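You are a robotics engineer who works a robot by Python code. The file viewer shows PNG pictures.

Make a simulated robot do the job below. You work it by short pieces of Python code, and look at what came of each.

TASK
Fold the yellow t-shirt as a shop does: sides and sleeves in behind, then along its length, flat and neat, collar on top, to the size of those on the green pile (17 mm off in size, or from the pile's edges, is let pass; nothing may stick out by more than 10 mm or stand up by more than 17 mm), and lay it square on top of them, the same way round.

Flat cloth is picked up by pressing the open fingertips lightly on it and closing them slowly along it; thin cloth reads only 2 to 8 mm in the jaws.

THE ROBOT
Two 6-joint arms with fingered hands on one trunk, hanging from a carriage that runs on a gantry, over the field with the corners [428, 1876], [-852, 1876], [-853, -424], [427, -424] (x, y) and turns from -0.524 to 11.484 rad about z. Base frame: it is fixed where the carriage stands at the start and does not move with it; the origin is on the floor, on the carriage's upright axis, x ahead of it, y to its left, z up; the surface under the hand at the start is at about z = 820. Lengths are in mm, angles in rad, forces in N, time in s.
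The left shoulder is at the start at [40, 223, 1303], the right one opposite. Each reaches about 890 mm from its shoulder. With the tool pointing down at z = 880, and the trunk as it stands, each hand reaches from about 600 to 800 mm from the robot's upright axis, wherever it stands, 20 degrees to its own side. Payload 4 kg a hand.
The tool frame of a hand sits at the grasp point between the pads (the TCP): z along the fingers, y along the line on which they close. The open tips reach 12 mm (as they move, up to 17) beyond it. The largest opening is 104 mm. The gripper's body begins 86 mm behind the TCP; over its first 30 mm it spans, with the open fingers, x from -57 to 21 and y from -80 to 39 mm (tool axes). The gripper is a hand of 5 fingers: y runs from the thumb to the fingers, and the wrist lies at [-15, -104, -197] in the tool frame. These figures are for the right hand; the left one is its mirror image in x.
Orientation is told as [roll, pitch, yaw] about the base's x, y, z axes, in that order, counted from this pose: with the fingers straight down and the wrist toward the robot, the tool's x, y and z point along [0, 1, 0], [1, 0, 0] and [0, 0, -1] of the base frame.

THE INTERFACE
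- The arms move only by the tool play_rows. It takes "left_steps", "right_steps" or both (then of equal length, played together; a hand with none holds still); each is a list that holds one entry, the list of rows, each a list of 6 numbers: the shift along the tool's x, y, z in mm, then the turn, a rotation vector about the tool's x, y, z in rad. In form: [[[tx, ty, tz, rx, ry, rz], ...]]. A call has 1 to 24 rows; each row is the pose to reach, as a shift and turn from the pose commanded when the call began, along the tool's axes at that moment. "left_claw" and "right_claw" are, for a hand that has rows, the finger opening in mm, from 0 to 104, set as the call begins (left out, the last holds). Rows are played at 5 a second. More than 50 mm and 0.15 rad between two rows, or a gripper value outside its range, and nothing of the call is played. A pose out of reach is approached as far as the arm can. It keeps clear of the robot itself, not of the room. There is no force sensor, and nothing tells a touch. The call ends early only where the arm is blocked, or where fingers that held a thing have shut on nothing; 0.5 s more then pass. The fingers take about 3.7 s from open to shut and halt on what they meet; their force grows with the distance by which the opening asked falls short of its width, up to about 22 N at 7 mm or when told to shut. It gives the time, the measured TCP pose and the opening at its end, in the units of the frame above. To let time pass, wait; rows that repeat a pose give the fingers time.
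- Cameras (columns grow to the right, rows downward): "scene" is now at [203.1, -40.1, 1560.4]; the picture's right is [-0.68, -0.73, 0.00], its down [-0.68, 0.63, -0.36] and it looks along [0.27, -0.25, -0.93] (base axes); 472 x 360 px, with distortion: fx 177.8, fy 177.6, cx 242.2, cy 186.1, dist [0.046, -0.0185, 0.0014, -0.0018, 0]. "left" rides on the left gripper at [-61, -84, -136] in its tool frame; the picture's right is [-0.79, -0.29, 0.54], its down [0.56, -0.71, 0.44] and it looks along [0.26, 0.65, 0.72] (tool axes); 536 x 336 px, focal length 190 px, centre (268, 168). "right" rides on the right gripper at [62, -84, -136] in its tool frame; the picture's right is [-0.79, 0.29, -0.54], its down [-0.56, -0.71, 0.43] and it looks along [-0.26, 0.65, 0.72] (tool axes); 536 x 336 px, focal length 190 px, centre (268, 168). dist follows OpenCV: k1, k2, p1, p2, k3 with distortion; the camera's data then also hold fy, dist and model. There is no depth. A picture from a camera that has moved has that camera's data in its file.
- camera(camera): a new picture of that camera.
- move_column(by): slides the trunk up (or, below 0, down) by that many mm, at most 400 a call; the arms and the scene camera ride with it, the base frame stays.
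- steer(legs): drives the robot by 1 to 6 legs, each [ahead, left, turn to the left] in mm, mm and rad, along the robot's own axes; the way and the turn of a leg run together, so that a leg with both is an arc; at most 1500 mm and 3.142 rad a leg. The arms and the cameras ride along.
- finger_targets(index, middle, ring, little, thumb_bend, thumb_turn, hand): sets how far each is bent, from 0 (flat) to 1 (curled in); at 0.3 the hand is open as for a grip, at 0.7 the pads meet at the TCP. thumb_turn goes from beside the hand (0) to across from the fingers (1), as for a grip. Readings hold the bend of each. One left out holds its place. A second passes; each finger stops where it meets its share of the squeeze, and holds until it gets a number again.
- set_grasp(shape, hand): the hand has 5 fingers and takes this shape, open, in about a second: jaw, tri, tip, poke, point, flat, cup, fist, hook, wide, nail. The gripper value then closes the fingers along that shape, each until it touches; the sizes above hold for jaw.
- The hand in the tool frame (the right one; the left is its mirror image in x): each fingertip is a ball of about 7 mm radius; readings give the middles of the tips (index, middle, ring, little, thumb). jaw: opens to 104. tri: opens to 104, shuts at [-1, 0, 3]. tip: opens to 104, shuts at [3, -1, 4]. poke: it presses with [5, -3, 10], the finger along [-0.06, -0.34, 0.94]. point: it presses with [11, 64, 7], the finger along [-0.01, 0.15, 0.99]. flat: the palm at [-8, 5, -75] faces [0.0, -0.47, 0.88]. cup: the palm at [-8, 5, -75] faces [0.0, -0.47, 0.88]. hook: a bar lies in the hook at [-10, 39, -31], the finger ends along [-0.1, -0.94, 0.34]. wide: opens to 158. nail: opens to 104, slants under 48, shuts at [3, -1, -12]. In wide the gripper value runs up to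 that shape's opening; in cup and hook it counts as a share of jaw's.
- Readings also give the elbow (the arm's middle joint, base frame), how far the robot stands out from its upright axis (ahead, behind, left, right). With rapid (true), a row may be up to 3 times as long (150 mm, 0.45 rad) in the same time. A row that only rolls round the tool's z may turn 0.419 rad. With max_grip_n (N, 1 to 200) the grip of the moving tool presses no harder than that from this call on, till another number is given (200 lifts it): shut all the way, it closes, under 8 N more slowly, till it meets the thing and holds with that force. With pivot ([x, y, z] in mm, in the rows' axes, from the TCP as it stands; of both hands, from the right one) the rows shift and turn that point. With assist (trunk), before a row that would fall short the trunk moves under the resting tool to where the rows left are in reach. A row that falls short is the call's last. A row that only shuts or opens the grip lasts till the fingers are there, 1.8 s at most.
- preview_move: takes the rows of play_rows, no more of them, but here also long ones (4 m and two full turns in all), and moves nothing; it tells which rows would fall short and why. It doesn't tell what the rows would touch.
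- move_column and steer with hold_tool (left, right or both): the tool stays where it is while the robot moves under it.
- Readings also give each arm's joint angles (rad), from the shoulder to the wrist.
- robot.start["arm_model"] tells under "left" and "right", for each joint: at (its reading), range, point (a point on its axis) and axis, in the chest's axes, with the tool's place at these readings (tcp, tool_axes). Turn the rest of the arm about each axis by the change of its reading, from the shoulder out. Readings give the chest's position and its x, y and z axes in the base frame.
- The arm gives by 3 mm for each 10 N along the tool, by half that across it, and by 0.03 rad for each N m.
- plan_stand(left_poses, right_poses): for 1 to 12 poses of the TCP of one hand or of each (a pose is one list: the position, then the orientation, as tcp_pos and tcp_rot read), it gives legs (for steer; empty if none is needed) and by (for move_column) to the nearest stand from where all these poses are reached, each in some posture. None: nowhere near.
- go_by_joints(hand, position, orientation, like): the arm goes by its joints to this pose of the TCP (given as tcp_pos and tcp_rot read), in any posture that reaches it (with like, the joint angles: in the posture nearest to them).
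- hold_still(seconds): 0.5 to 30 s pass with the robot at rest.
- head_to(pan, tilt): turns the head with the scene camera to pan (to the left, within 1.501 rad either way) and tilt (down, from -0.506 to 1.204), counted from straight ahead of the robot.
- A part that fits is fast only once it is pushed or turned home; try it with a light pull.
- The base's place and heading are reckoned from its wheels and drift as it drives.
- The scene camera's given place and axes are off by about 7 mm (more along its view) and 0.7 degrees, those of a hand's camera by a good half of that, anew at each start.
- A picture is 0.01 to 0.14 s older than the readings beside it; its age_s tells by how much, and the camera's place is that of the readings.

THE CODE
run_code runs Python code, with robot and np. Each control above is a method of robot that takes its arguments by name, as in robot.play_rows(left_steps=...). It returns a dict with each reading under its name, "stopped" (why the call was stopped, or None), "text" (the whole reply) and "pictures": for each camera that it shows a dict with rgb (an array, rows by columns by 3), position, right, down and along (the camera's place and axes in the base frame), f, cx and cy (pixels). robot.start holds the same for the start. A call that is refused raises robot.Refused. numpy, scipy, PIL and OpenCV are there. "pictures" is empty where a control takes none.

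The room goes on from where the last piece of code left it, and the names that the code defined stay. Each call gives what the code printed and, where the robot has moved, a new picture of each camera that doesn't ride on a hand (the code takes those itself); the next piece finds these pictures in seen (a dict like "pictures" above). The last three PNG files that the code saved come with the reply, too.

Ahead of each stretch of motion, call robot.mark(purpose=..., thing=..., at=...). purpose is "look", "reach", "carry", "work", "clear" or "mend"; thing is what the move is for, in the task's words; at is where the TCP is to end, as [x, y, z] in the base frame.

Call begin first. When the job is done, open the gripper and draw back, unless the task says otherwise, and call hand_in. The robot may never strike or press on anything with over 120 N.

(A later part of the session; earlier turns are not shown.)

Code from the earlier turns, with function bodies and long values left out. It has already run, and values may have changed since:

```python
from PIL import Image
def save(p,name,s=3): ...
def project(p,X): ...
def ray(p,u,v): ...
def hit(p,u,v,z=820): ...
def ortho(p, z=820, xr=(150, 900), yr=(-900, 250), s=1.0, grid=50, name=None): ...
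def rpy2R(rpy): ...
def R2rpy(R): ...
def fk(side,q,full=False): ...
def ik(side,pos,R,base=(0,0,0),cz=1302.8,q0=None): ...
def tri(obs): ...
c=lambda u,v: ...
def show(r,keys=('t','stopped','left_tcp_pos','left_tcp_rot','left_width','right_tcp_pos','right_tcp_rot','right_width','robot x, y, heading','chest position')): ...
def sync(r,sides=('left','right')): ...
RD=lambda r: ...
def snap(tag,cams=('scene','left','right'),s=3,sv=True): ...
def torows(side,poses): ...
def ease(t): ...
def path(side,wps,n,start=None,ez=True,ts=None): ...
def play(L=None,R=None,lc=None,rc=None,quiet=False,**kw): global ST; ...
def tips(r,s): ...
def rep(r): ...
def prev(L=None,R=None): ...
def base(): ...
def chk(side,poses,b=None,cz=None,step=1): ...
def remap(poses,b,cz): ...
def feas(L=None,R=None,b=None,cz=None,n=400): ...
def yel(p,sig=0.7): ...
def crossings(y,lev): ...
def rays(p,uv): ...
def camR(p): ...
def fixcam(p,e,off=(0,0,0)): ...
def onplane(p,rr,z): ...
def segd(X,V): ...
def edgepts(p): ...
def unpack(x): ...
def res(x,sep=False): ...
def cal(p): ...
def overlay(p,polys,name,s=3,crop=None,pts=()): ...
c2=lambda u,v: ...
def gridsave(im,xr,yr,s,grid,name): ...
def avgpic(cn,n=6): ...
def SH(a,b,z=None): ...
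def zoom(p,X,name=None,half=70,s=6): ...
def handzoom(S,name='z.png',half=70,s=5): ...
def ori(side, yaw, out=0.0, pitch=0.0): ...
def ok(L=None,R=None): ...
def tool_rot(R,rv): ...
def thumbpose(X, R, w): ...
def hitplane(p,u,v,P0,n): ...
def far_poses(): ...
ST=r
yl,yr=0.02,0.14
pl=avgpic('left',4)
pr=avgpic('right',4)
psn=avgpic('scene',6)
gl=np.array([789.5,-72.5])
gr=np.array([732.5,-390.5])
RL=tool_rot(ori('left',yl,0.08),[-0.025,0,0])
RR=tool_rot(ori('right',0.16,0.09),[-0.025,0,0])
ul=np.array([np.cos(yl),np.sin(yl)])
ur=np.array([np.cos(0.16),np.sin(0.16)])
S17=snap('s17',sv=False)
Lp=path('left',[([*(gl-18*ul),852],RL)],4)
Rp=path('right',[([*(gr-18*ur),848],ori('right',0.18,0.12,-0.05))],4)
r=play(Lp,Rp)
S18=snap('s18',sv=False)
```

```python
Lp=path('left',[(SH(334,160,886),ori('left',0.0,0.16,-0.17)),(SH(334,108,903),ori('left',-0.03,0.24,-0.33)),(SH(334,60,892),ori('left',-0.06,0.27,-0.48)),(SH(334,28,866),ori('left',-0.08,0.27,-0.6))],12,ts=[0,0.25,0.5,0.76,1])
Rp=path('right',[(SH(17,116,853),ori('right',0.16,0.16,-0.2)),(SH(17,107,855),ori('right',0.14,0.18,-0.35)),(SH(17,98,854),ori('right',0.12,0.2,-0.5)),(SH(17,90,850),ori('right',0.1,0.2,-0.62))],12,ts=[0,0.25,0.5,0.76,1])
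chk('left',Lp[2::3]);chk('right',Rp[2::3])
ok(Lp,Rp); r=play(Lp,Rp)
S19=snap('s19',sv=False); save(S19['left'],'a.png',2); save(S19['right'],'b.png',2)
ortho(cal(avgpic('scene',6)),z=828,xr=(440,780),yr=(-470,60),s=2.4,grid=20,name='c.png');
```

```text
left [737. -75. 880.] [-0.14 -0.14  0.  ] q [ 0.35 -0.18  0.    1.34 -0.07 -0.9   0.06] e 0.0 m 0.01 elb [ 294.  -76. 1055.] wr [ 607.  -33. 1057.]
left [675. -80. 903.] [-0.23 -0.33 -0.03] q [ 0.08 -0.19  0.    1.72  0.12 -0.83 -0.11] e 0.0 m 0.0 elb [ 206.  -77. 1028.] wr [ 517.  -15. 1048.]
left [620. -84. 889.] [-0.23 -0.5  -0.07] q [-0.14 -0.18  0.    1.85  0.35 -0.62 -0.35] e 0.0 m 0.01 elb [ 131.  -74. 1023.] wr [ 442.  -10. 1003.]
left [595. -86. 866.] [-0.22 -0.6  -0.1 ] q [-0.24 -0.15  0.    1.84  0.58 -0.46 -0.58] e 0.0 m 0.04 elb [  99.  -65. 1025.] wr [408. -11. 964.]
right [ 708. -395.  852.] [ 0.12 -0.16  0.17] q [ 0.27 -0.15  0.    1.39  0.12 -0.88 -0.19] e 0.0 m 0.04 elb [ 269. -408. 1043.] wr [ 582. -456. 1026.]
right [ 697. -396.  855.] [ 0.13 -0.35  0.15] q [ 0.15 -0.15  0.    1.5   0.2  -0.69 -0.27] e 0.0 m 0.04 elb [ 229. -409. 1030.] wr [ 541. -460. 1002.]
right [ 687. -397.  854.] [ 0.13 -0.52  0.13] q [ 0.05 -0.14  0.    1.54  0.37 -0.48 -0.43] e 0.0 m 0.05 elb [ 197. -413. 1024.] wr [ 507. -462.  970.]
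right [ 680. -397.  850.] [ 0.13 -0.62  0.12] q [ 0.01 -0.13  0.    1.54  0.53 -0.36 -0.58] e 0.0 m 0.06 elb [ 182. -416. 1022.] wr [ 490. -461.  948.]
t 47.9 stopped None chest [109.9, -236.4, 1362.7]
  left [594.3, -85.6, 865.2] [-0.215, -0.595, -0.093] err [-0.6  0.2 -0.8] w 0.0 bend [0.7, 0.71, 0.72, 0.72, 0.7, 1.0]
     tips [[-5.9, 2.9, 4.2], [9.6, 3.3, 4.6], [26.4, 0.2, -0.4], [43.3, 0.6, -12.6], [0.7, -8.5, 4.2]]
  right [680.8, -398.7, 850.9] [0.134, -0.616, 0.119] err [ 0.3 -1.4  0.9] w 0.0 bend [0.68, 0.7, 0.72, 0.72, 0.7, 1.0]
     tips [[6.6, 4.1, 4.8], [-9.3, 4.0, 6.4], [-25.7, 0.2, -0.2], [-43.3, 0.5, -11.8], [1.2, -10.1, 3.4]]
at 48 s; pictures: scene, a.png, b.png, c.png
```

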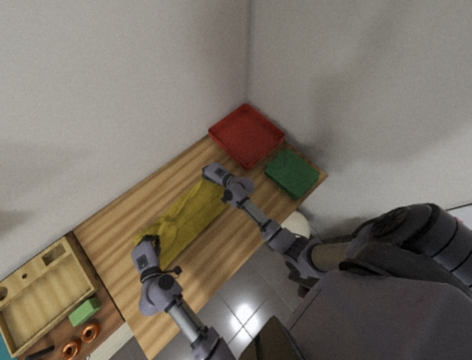

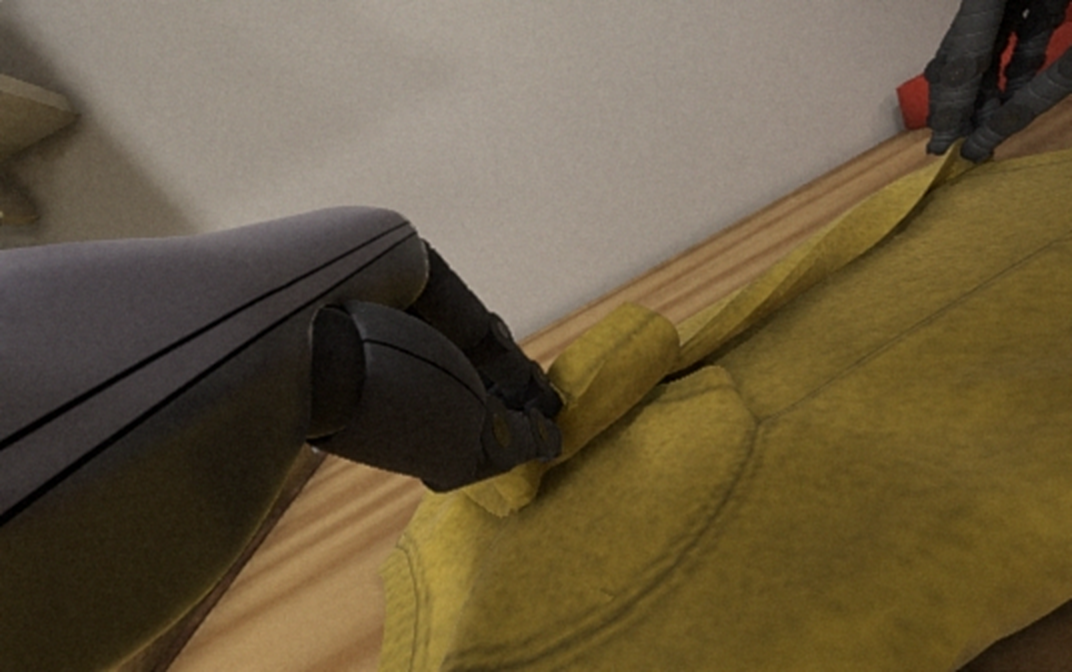

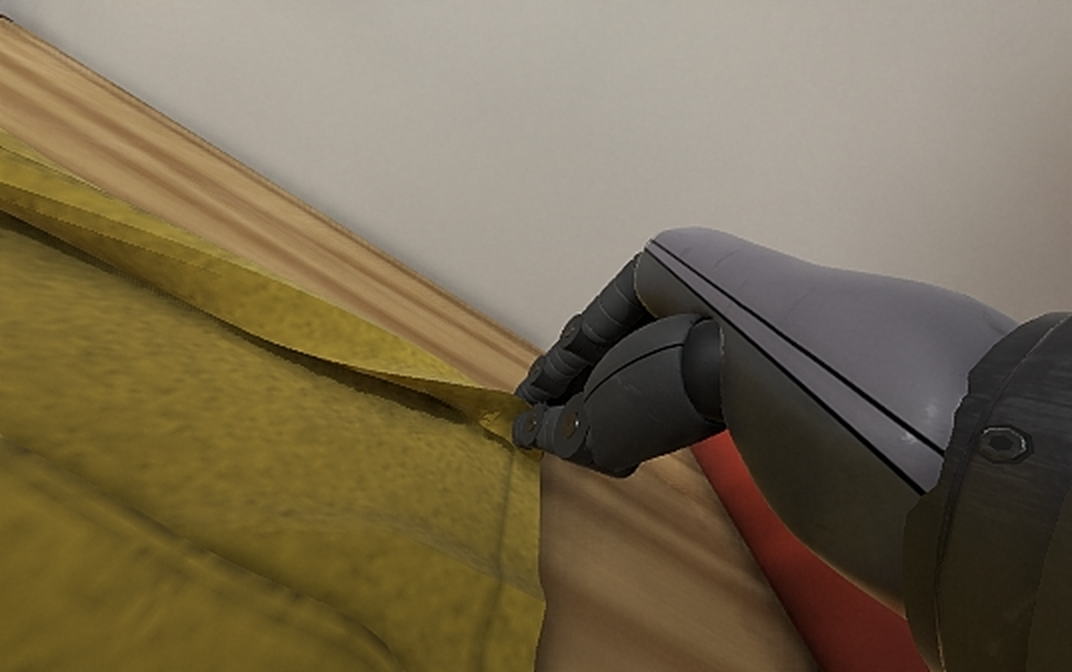

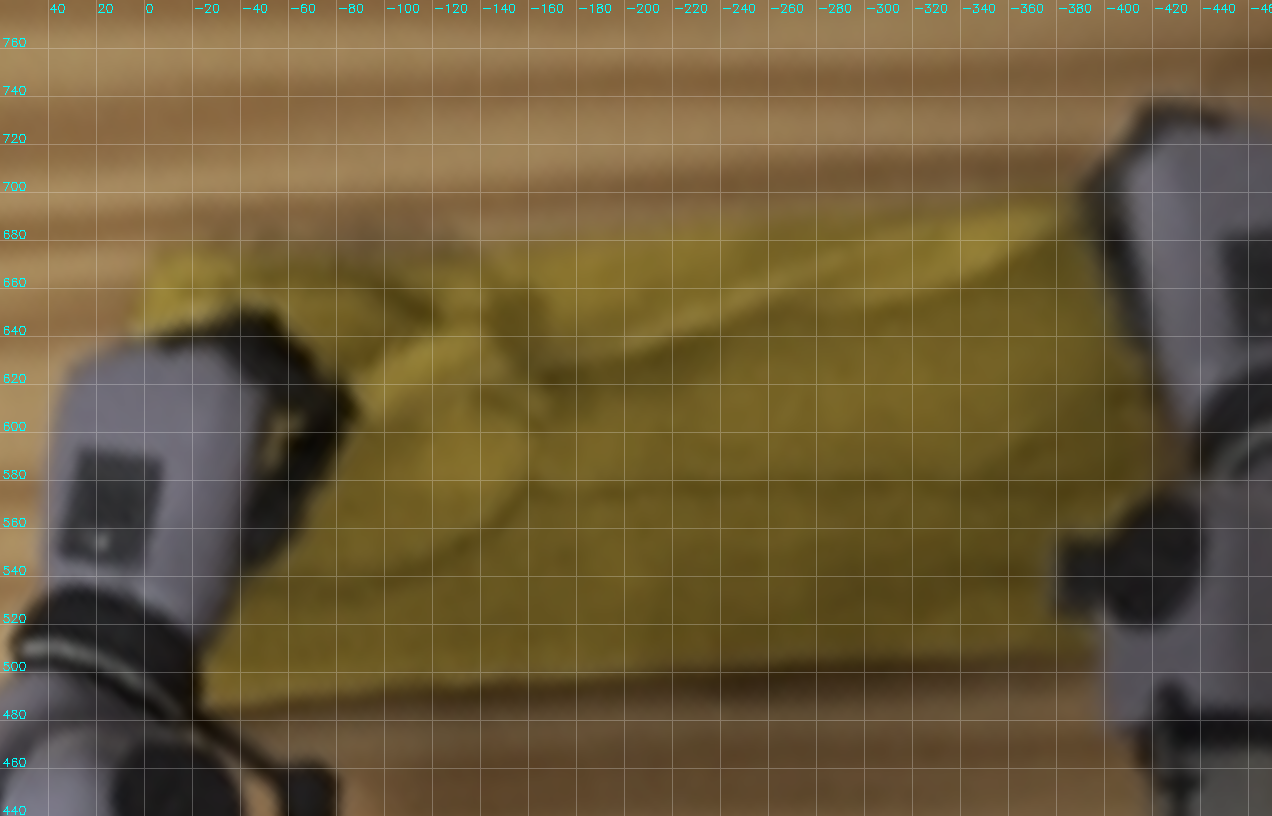

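```python
Lp=path('left',[(SH(336,8,858),ori('left',-0.08,0.27,-0.64)),(SH(338,-12,848),ori('left',-0.08,0.27,-0.66))],6)
Rp=path('right',[(SH(17,80,849),ori('right',0.1,0.2,-0.66)),(SH(17,72,846),ori('right',0.1,0.2,-0.68))],6)
chk('left',Lp[2::3]);chk('right',Rp[2::3])
ok(Lp,Rp); r=play(Lp,Rp)
print(np.round(tips(ST,'left'),1),np.round(tips(ST,'right'),1))
S20=snap('s20',sv=False); save(S20['left'],'a.png',2); save(S20['right'],'b.png',2)
ortho(cal(avgpic('scene',6)),z=828,xr=(440,780),yr=(-470,60),s=2.4,grid=20,name='c.png');
```

```text
left [574. -85. 858.] [-0.21 -0.64 -0.1 ] q [-0.3  -0.13  0.    1.86  0.72 -0.4  -0.72] e 0.0 m 0.06 elb [  78.  -59. 1028.] wr [384. -10. 948.]
left [555. -85. 848.] [-0.21 -0.66 -0.1 ] q [-0.35 -0.11  0.    1.88  0.85 -0.36 -0.84] e 0.0 m 0.08 elb [  60.  -52. 1031.] wr [363. -10. 934.]
right [ 672. -398.  849.] [ 0.12 -0.65  0.13] q [-0.02 -0.12  0.    1.57  0.62 -0.33 -0.67] e 0.0 m 0.07 elb [ 171. -419. 1020.] wr [ 478. -462.  940.]
right [ 663. -399.  846.] [ 0.12 -0.68  0.13] q [-0.05 -0.11  0.    1.59  0.71 -0.31 -0.76] e 0.0 m 0.08 elb [ 161. -422. 1019.] wr [ 466. -463.  932.]
t 49.9 stopped None chest [109.8, -236.5, 1362.7]
  left [553.7, -85.7, 847.2] [-0.208, -0.658, -0.1] err [-1.  -0.9 -0.8] w 0.0 bend [0.7, 0.71, 0.72, 0.72, 0.7, 1.0]
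     tips [[-5.9, 2.9, 4.2], [9.6, 3.3, 4.6], [26.4, 0.2, -0.4], [43.3, 0.6, -12.6], [0.7, -8.5, 4.2]]
  right [662.6, -399.8, 846.5] [0.12, -0.677, 0.126] err [ 0.1 -1.2  0.5] w 0.0 bend [0.68, 0.7, 0.72, 0.72, 0.7, 1.0]
     tips [[6.6, 4.1, 4.8], [-9.3, 4.0, 6.4], [-25.7, 0.2, -0.2], [-43.3, 0.5, -11.8], [1.2, -10.1, 3.4]]
[[557.1 -92.7 846.7]
 [561.1 -78.  844.1]
 [559.5 -60.2 843.3]
 [556.6 -40.8 850.2]
 [549.6 -85.5 838.6]] [[ 667.3 -392.   846. ]
 [ 671.4 -407.2  843.2]
 [ 667.8 -424.9  844.4]
 [ 664.5 -444.3  851.9]
 [ 656.6 -398.9  837.7]]
at 50 s; pictures: scene, a.png, b.png, c.png
```

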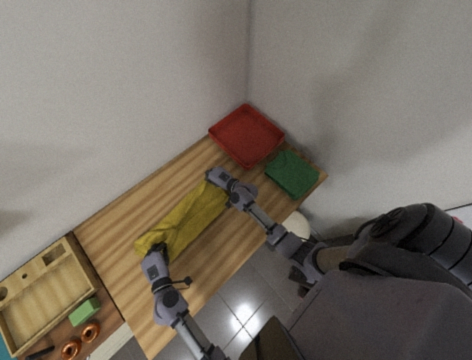

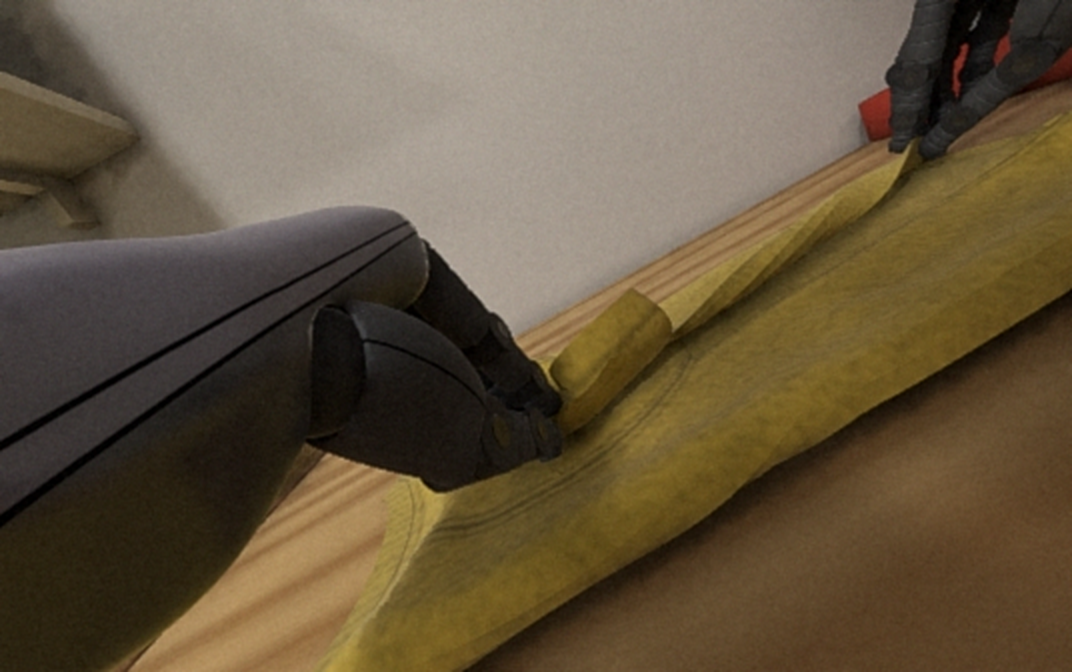

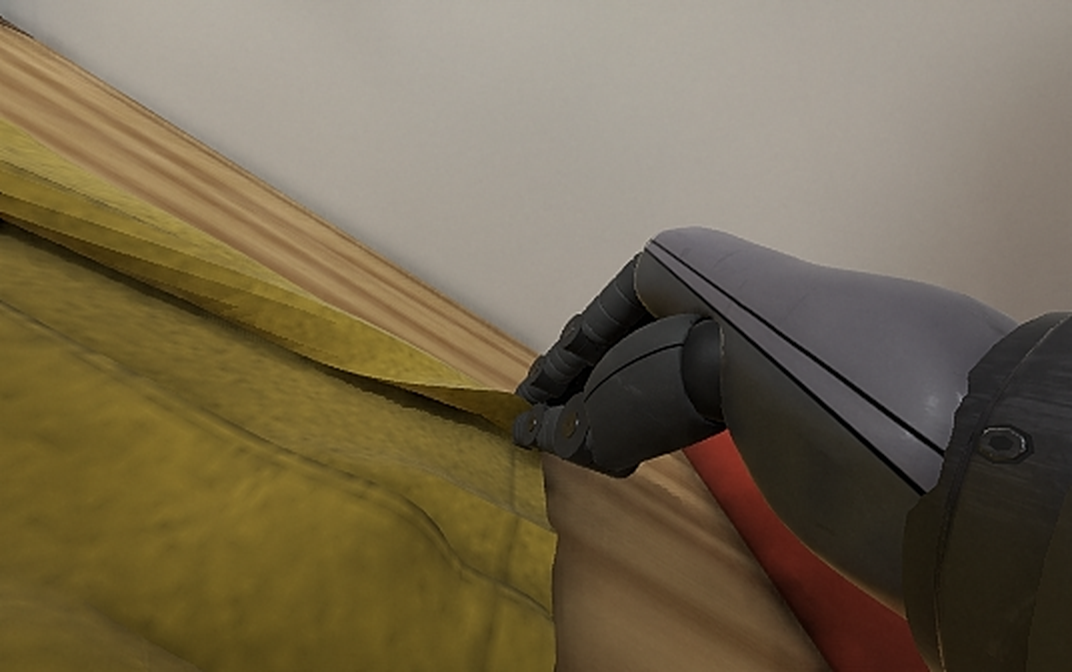

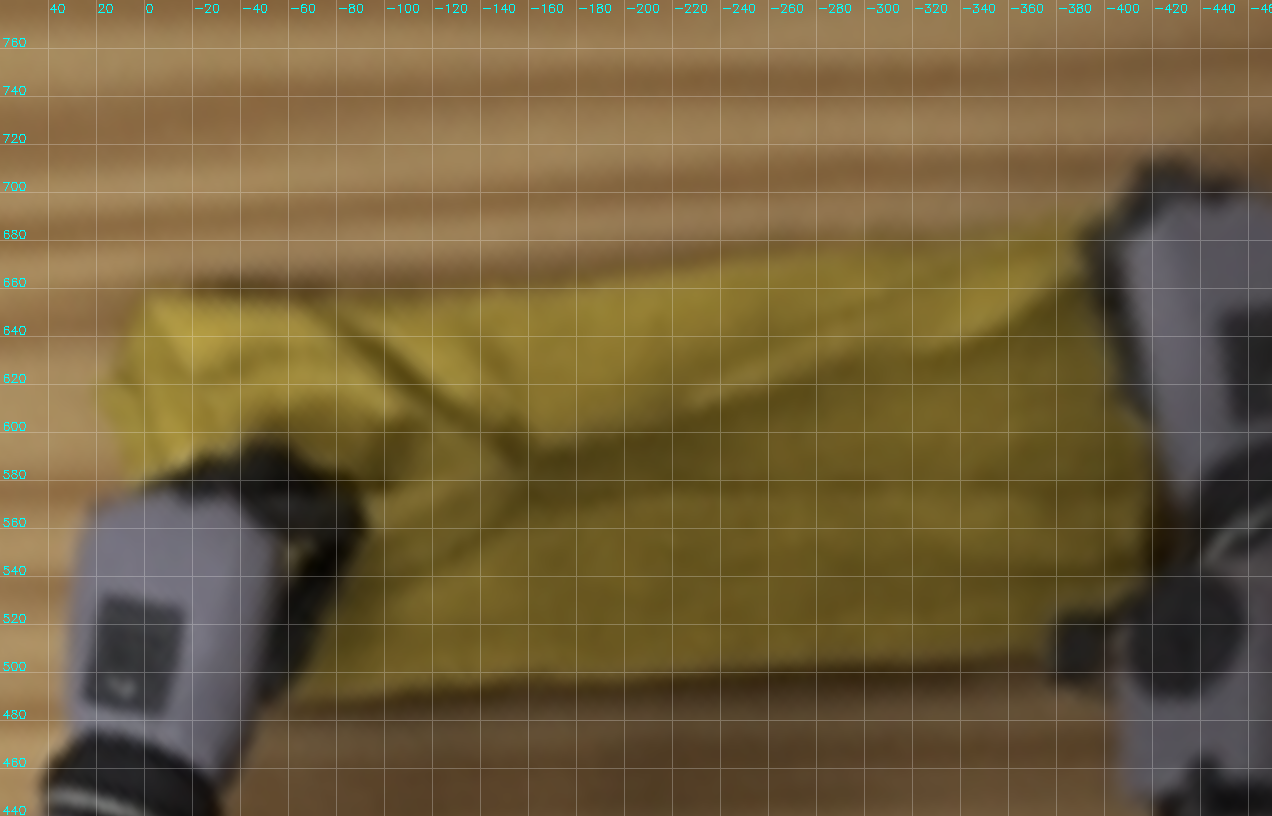

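```python
def fingerpose(X,R,w): # TCP so that the point between index and middle tips is at X
    return (np.asarray(X,float)-R@np.array([0,(w/2+7.3),4.0]),R)
robot.mark(purpose='clear',thing='yellow t-shirt (far flap)',at=[550,-85,862])
n=8; Lp=[];Rp=[]
for i in range(1,n+1):
    t=i/n; w=min(44,28*0.2*i); s=min(1,i/7)
    Lp.append(fingerpose(np.array([559.5,-85,846])+np.array([22,0,12])*min(1,i/5),ori('left',-0.08-0.12*s,0.27,-0.66+0.7*s),w))
    Rp.append(fingerpose(np.array([669.3,-398.6,844.5])+np.array([10,0,14])*min(1,i/5),ori('right',0.1+0.05*s,0.2,-0.68+0.72*s),w))
print([np.round(p+R@[0,-(min(44,5.6*(i+1))/2+8.3),3]).tolist() for i,(p,R) in enumerate(Lp)])
print([np.round(p+R@[0,-(min(44,5.6*(i+1))/2+8.3),3]).tolist() for i,(p,R) in enumerate(Rp)])
chk('left',Lp[1::3]);chk('right',Rp[1::3])
ok(Lp,Rp); r=play(Lp,Rp,lc=44,rc=44)
print(np.round(tips(ST,'left'),1),np.round(tips(ST,'right'),1))
S21=snap('s21',sv=False); save(S21['left'],'a.png',2); save(S21['right'],'b.png',2)
ortho(cal(avgpic('scene',6)),z=828,xr=(440,780),yr=(-470,60),s=2.4,grid=20,name='c.png');
```

```text
[[546.0, -83.0, 838.0], [544.0, -82.0, 840.0], [542.0, -80.0, 843.0], [541.0, -79.0, 847.0], [539.0, -78.0, 852.0], [533.0, -76.0, 856.0], [528.0, -74.0, 861.0], [523.0, -73.0, 861.0]]
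[[653.0, -401.0, 837.0], [649.0, -402.0, 839.0], [645.0, -403.0, 842.0], [641.0, -404.0, 847.0], [637.0, -405.0, 852.0], [631.0, -406.0, 856.0], [625.0, -407.0, 862.0], [620.0, -408.0, 862.0]]
left [555. -82. 849.] [-0.21 -0.46 -0.13] q [-0.3  -0.15  0.    1.9   0.46 -0.6  -0.48] e 0.0 m 0.04 elb [  78.  -66. 1029.] wr [386.  -4. 973.]
left [560. -80. 858.] [-0.24 -0.16 -0.17] q [-0.15 -0.15  0.    1.92  0.26 -1.03 -0.23] e 0.0 m 0.04 elb [ 129.  -66. 1022.] wr [ 440.    3. 1028.]
left [553. -78. 863.] [-0.28  0.04 -0.2 ] q [-0.05 -0.13  0.    1.9   0.23 -1.3  -0.15] e 0.0 m 0.06 elb [ 163.  -59. 1021.] wr [ 472.    8. 1053.]
right [ 660. -401.  848.] [ 0.14 -0.47  0.13] q [-0.01 -0.14  0.    1.61  0.33 -0.54 -0.38] e 0.0 m 0.05 elb [ 176. -413. 1022.] wr [ 486. -466.  973.]
right [ 658. -402.  859.] [ 0.18 -0.16  0.14] q [ 0.12 -0.14  0.    1.62  0.16 -0.96 -0.17] e 0.0 m 0.05 elb [ 220. -412. 1028.] wr [ 532. -470. 1031.]
right [ 651. -404.  864.] [0.21 0.04 0.15] q [ 0.22 -0.13  0.    1.57  0.14 -1.21 -0.1 ] e 0.0 m 0.06 elb [ 252. -416. 1036.] wr [ 563. -473. 1058.]
t 52.4 stopped None chest [109.8, -236.5, 1362.7]
  left [552.5, -78.4, 862.8] [-0.277, 0.038, -0.197] err [-0.7 -0.3 -0.2] w 44.1 bend [0.53, 0.53, 0.53, 0.53, 0.53, 1.0]
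     tips [[-7.9, 29.3, 4.0], [10.1, 29.0, 3.8], [28.6, 29.5, 0.6], [48.9, 30.2, -11.4], [0.2, -30.1, 3.5]]
  right [650.3, -404.8, 864.0] [0.204, 0.04, 0.147] err [-0.3 -1.   0.4] w 41.7 bend [0.53, 0.53, 0.53, 0.53, 0.54, 1.0]
     tips [[8.5, 29.3, 3.8], [-10.7, 29.2, 4.1], [-28.0, 30.3, 0.0], [-48.7, 29.9, -12.1], [0.1, -30.2, 2.8]]
[[579.4 -92.6 860. ]
 [582.4 -75.5 855.3]
 [586.4 -57.3 853.3]
 [591.8 -35.1 859.2]
 [522.7 -73.2 860.5]] [[ 677.8 -391.5  860.8]
 [ 680.3 -410.1  856.7]
 [ 684.  -427.5  857.1]
 [ 687.3 -450.   864.8]
 [ 620.2 -408.6  862.5]]
at 52 s; pictures: scene, a.png, b.png, c.png
```

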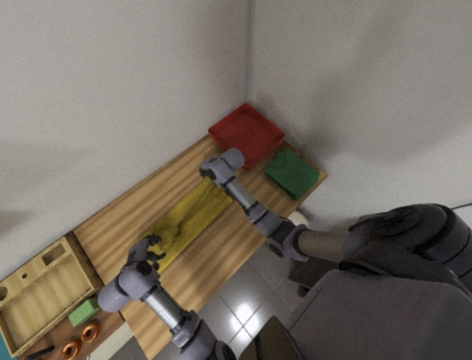

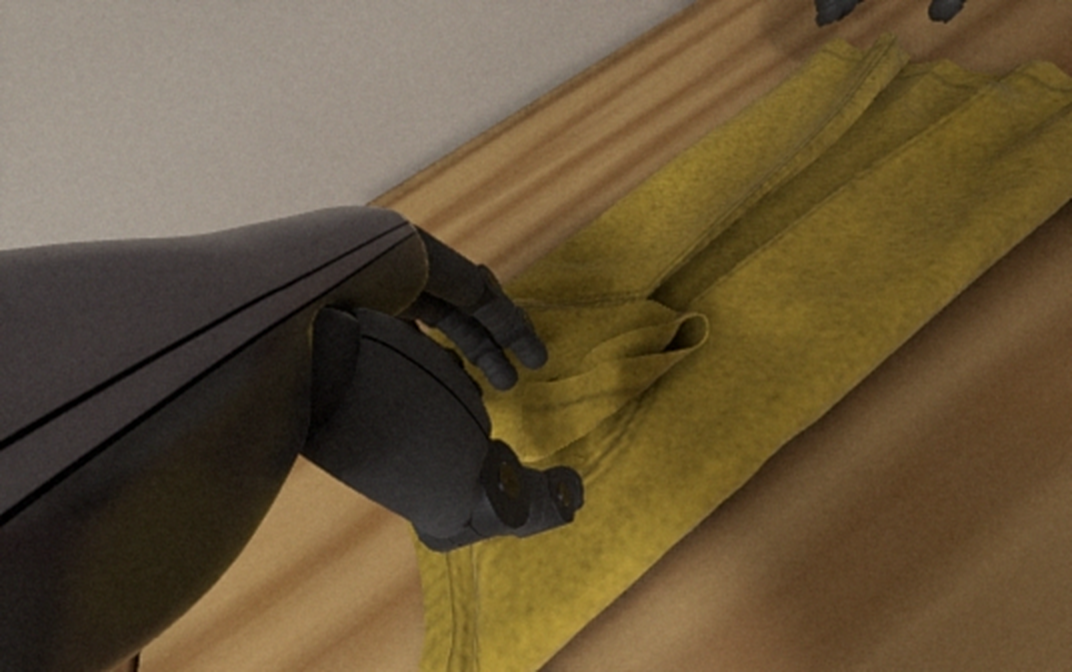

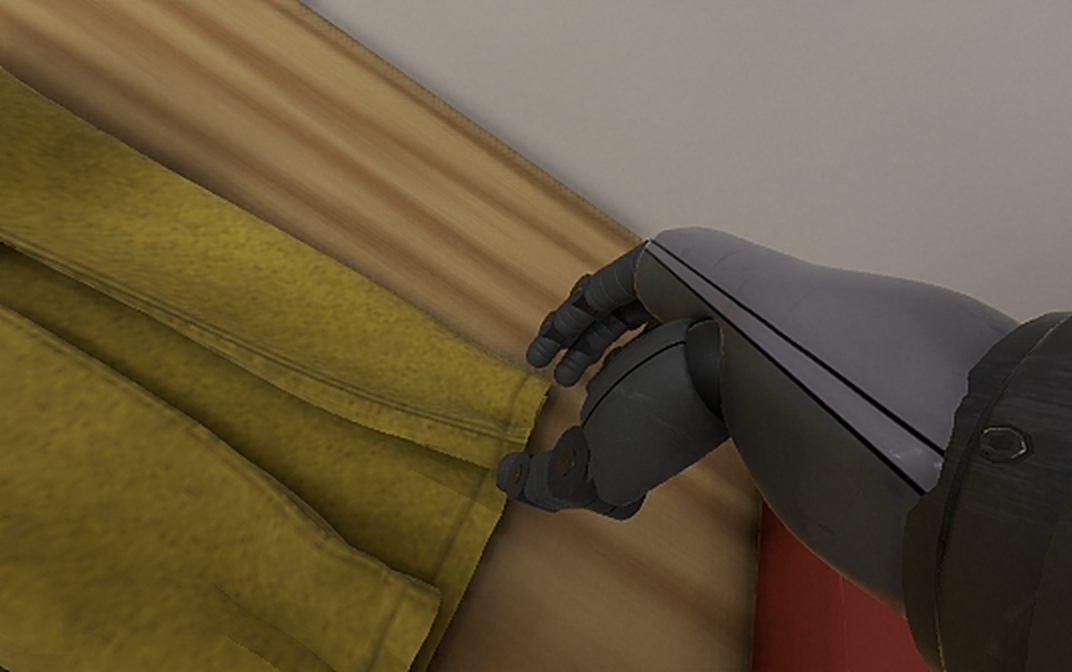

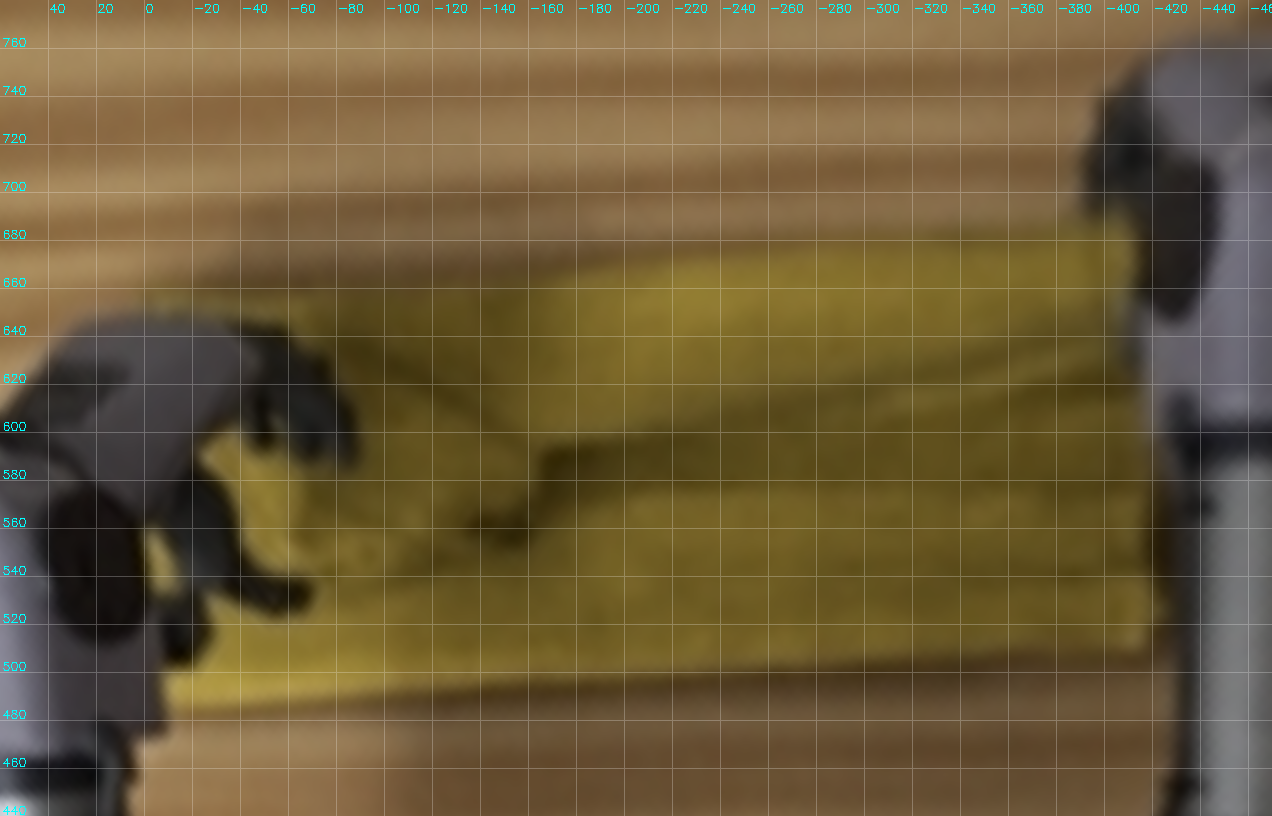

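```python
pl=avgpic('left',6); pr=avgpic('right',6)
ortho(cal(pl),z=834,xr=(460,700),yr=(-240,40),s=4,grid=20,name='a.png')
ortho(cal(pr),z=830,xr=(480,720),yr=(-460,-180),s=4,grid=20,name='b.png')
Image.fromarray(pl['rgb']).crop((200,110,400,270)).resize((1200,960),Image.LANCZOS).save('c.png')
```

```text
at 52 s; pictures: a.png, b.png, c.png
```

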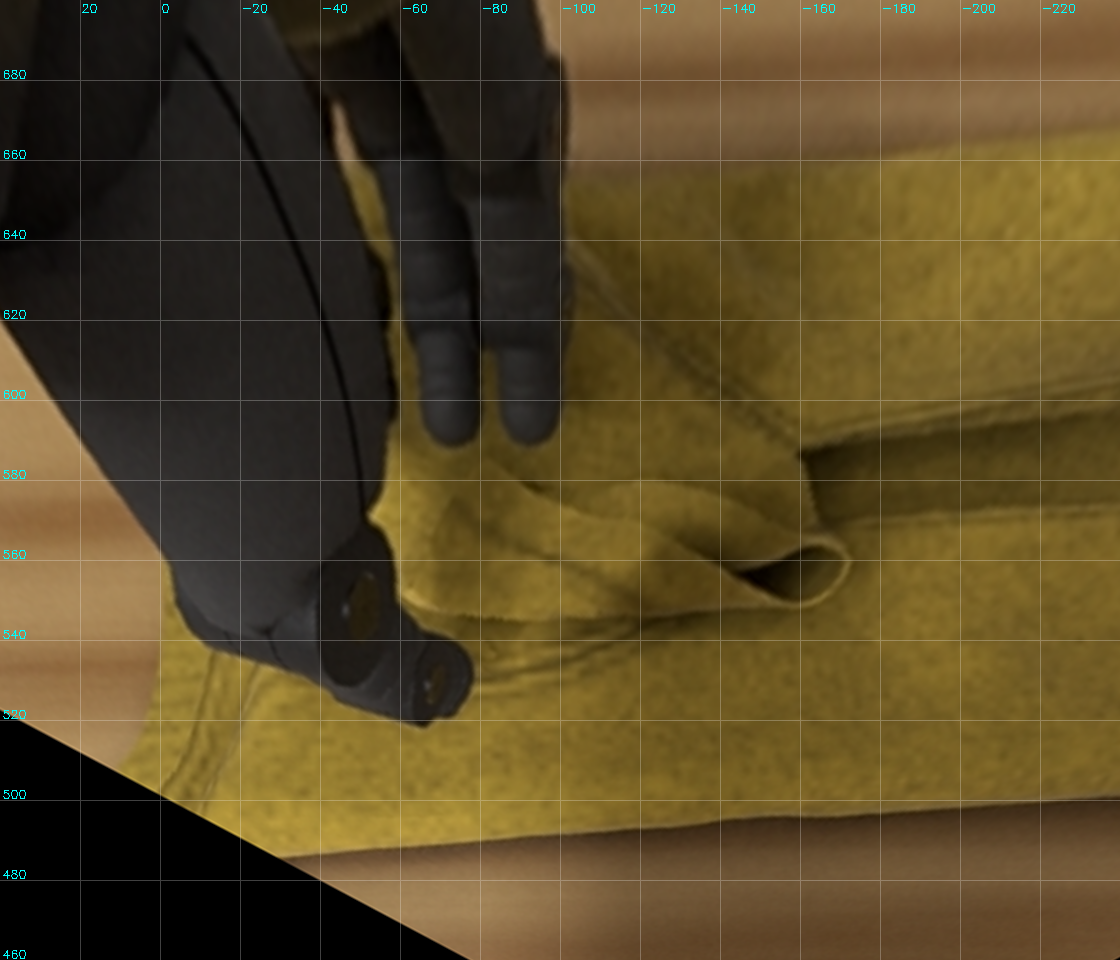

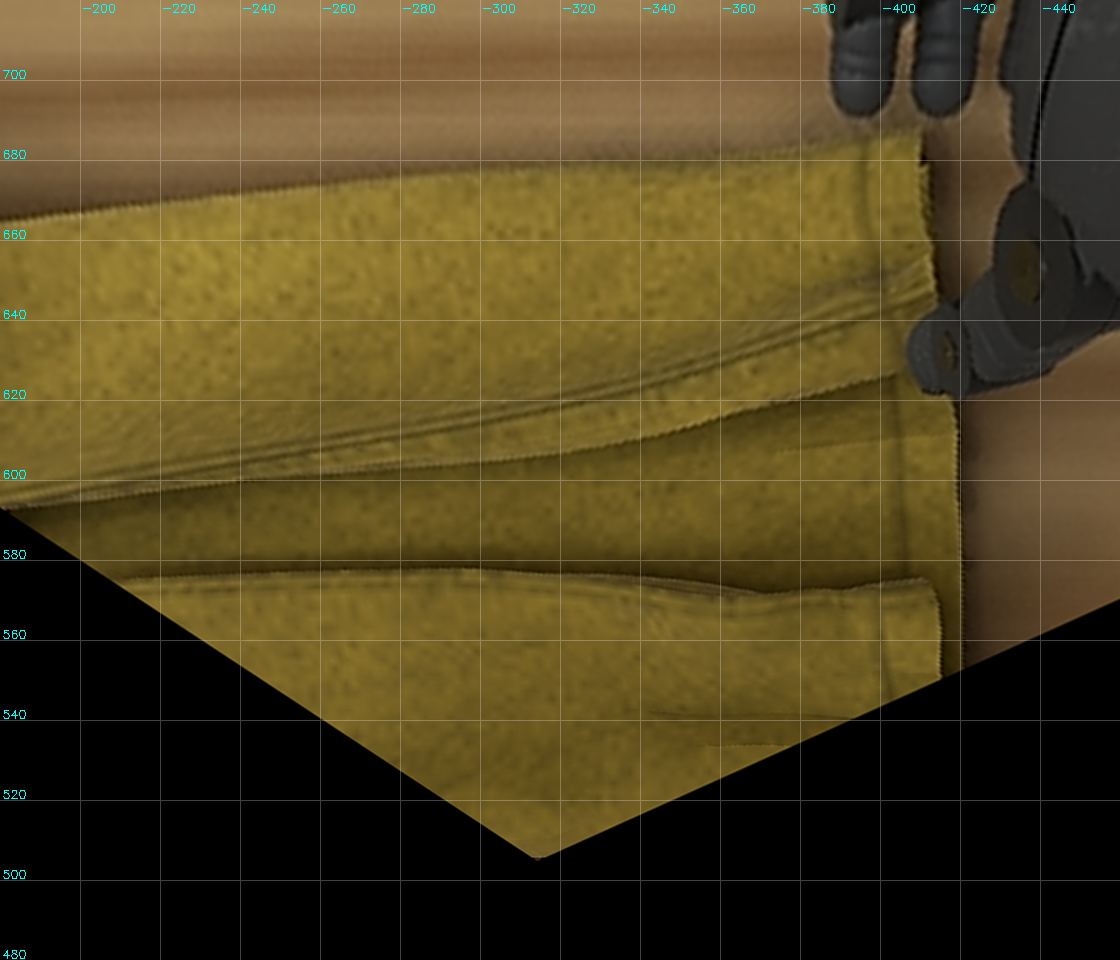

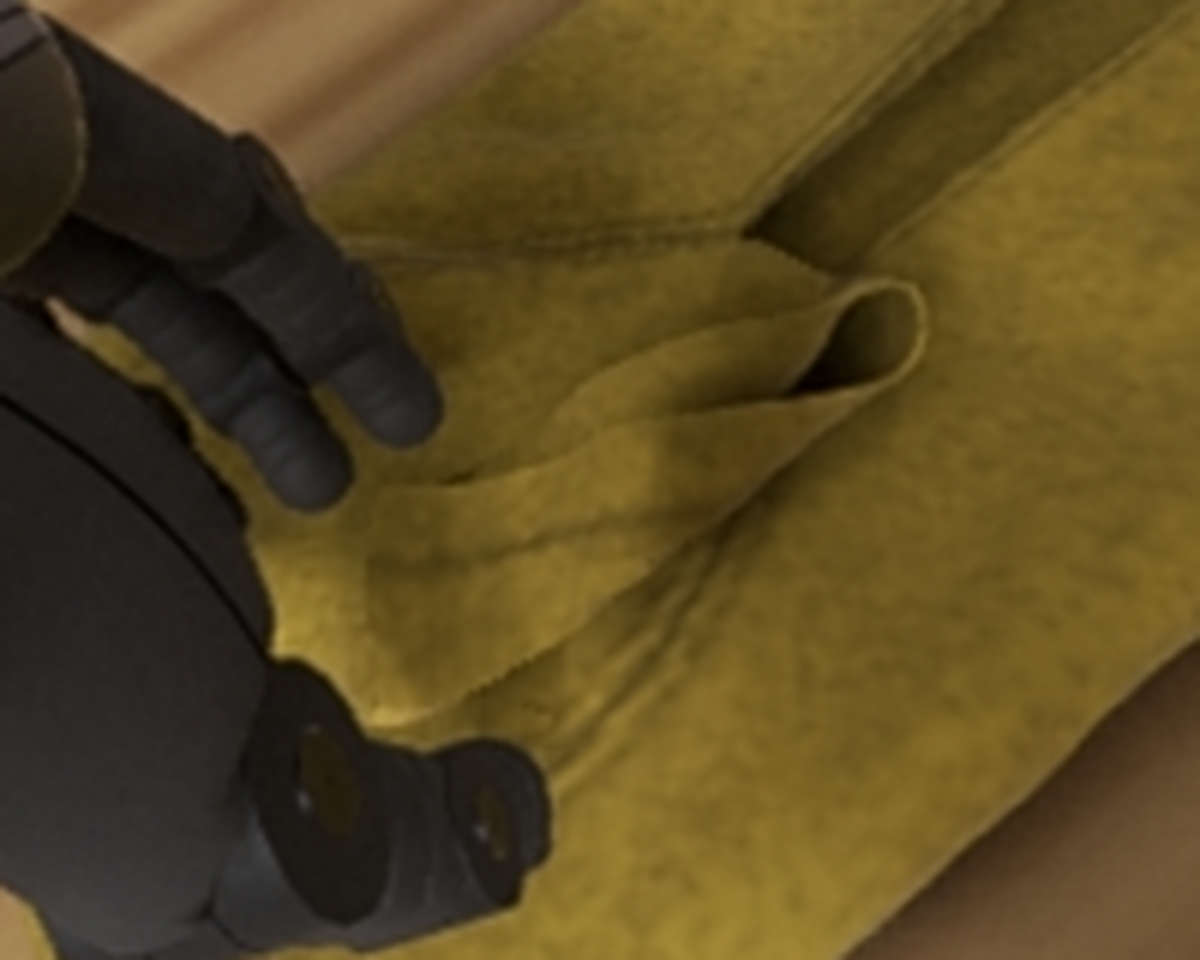

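```python
robot.mark(purpose='work',thing='yellow t-shirt (smooth the far sleeve)',at=[490,-90,860])
RLk=ori('left',-0.28,0.27,0.12)
Lp=path('left',[fingerpose([598,-97,850],RLk,44),fingerpose([585,-98,844],RLk,44),fingerpose([545,-99,843],RLk,44),fingerpose([522,-98,845],RLk,44),fingerpose([505,-92,858],RLk,44)],13,ez=False,ts=[0,0.16,0.31,0.64,0.84,1])
for p,R in Lp[::2]: print(np.round(p+np.array(ST['left_fingertips'])@R.T).astype(int).tolist())
chk('left',Lp[::3])
print(feas(Lp,None))
```

```text
[[592, -100, 856], [596, -83, 852], [600, -65, 849], [607, -43, 855], [536, -78, 859]]
[[592, -105, 849], [596, -88, 844], [601, -70, 841], [609, -49, 847], [537, -81, 854]]
[[575, -106, 846], [579, -89, 841], [584, -71, 838], [592, -49, 844], [520, -82, 851]]
[[556, -106, 845], [560, -89, 840], [565, -72, 838], [573, -50, 843], [501, -82, 850]]
[[537, -106, 845], [541, -89, 840], [546, -72, 838], [554, -50, 843], [482, -82, 850]]
[[519, -105, 847], [523, -88, 842], [529, -71, 840], [536, -49, 845], [465, -81, 852]]
[[503, -99, 860], [507, -83, 855], [512, -65, 853], [520, -43, 858], [448, -75, 865]]
left [566. -84. 860.] [-0.29  0.08 -0.24] q [ 0.02 -0.13  0.    1.83  0.25 -1.34 -0.16] e 0.0 m 0.06 elb [ 185.  -59. 1022.] wr [ 495.    6. 1052.]
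left [558. -89. 851.] [-0.3   0.12 -0.28] q [ 0.02 -0.13  0.    1.8   0.27 -1.37 -0.18] e 0.0 m 0.06 elb [ 188.  -58. 1022.] wr [ 499.    4. 1046.]
left [530. -90. 850.] [-0.3   0.12 -0.28] q [-0.05 -0.15  0.    1.88  0.26 -1.38 -0.2 ] e 0.0 m 0.04 elb [ 161.  -63. 1021.] wr [ 471.    4. 1045.]
left [503. -89. 851.] [-0.3   0.12 -0.28] q [-0.13 -0.16  0.    1.96  0.25 -1.39 -0.21] e 0.0 m 0.03 elb [ 135.  -67. 1022.] wr [ 444.    4. 1046.]
left [478. -83. 865.] [-0.3   0.12 -0.28] q [-0.2  -0.15  0.    2.07  0.26 -1.43 -0.21] e 0.0 m 0.04 elb [ 112.  -65. 1023.] wr [ 419.   10. 1060.]
every row is in reach
at 52 s; pictures: scene
```

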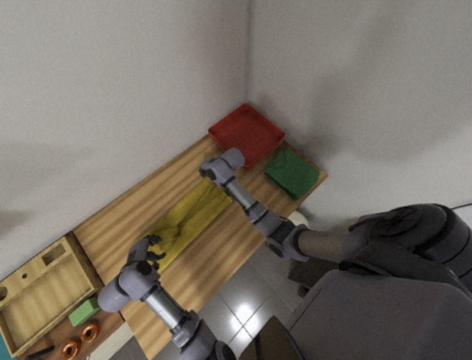

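```python
RLk=ori('left',-0.42,0.19,0.10)
Lp=path('left',[fingerpose([598,-96,851],RLk,44),fingerpose([586,-95,843],RLk,44),fingerpose([548,-94,841.5],RLk,44)],8,ez=False,ts=[0,0.28,0.5,1])
for p,R in Lp[1::2]: print(np.round(p+np.array(ST['left_fingertips'])@R.T).astype(int).tolist())
ok(Lp,None); r=play(Lp,None)
S22=snap('s22',sv=False); save(S22['left'],'a.png',2)
ortho(cal(S22['left']),z=834,xr=(460,700),yr=(-240,40),s=4,grid=20,name='b.png')
ortho(cal(avgpic('scene',6)),z=828,xr=(440,780),yr=(-470,60),s=2.4,grid=20,name='c.png');
```

```text
[[595, -102, 854], [601, -86, 850], [609, -69, 849], [619, -49, 855], [544, -72, 857]]
[[583, -102, 845], [590, -86, 841], [598, -69, 840], [608, -49, 847], [532, -71, 849]]
[[566, -101, 844], [572, -85, 840], [580, -68, 839], [591, -48, 846], [515, -70, 848]]
[[545, -101, 843], [552, -85, 839], [560, -68, 838], [570, -48, 845], [494, -70, 847]]
t 54.5 stopped None chest [109.8, -236.5, 1362.7]
  left [520.9, -81.8, 847.8] [-0.229, 0.087, -0.422] err [-1.2 -0.4 -0.2] w 44.1 bend [0.53, 0.53, 0.53, 0.53, 0.53, 1.0]
     tips [[-7.9, 29.3, 4.0], [10.1, 29.0, 3.8], [28.6, 29.5, 0.6], [48.9, 30.2, -11.4], [0.2, -30.1, 3.5]]
  right [650.4, -404.7, 864.0] [0.204, 0.038, 0.147] err [-0.2 -0.9  0.4] w 41.7 bend [0.53, 0.53, 0.53, 0.53, 0.54, 1.0]
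     tips [[8.5, 29.3, 3.8], [-10.7, 29.2, 4.1], [-28.0, 30.3, 0.0], [-48.7, 29.9, -12.1], [0.1, -30.2, 2.8]]
at 54 s; pictures: scene, a.png, b.png, c.png
```

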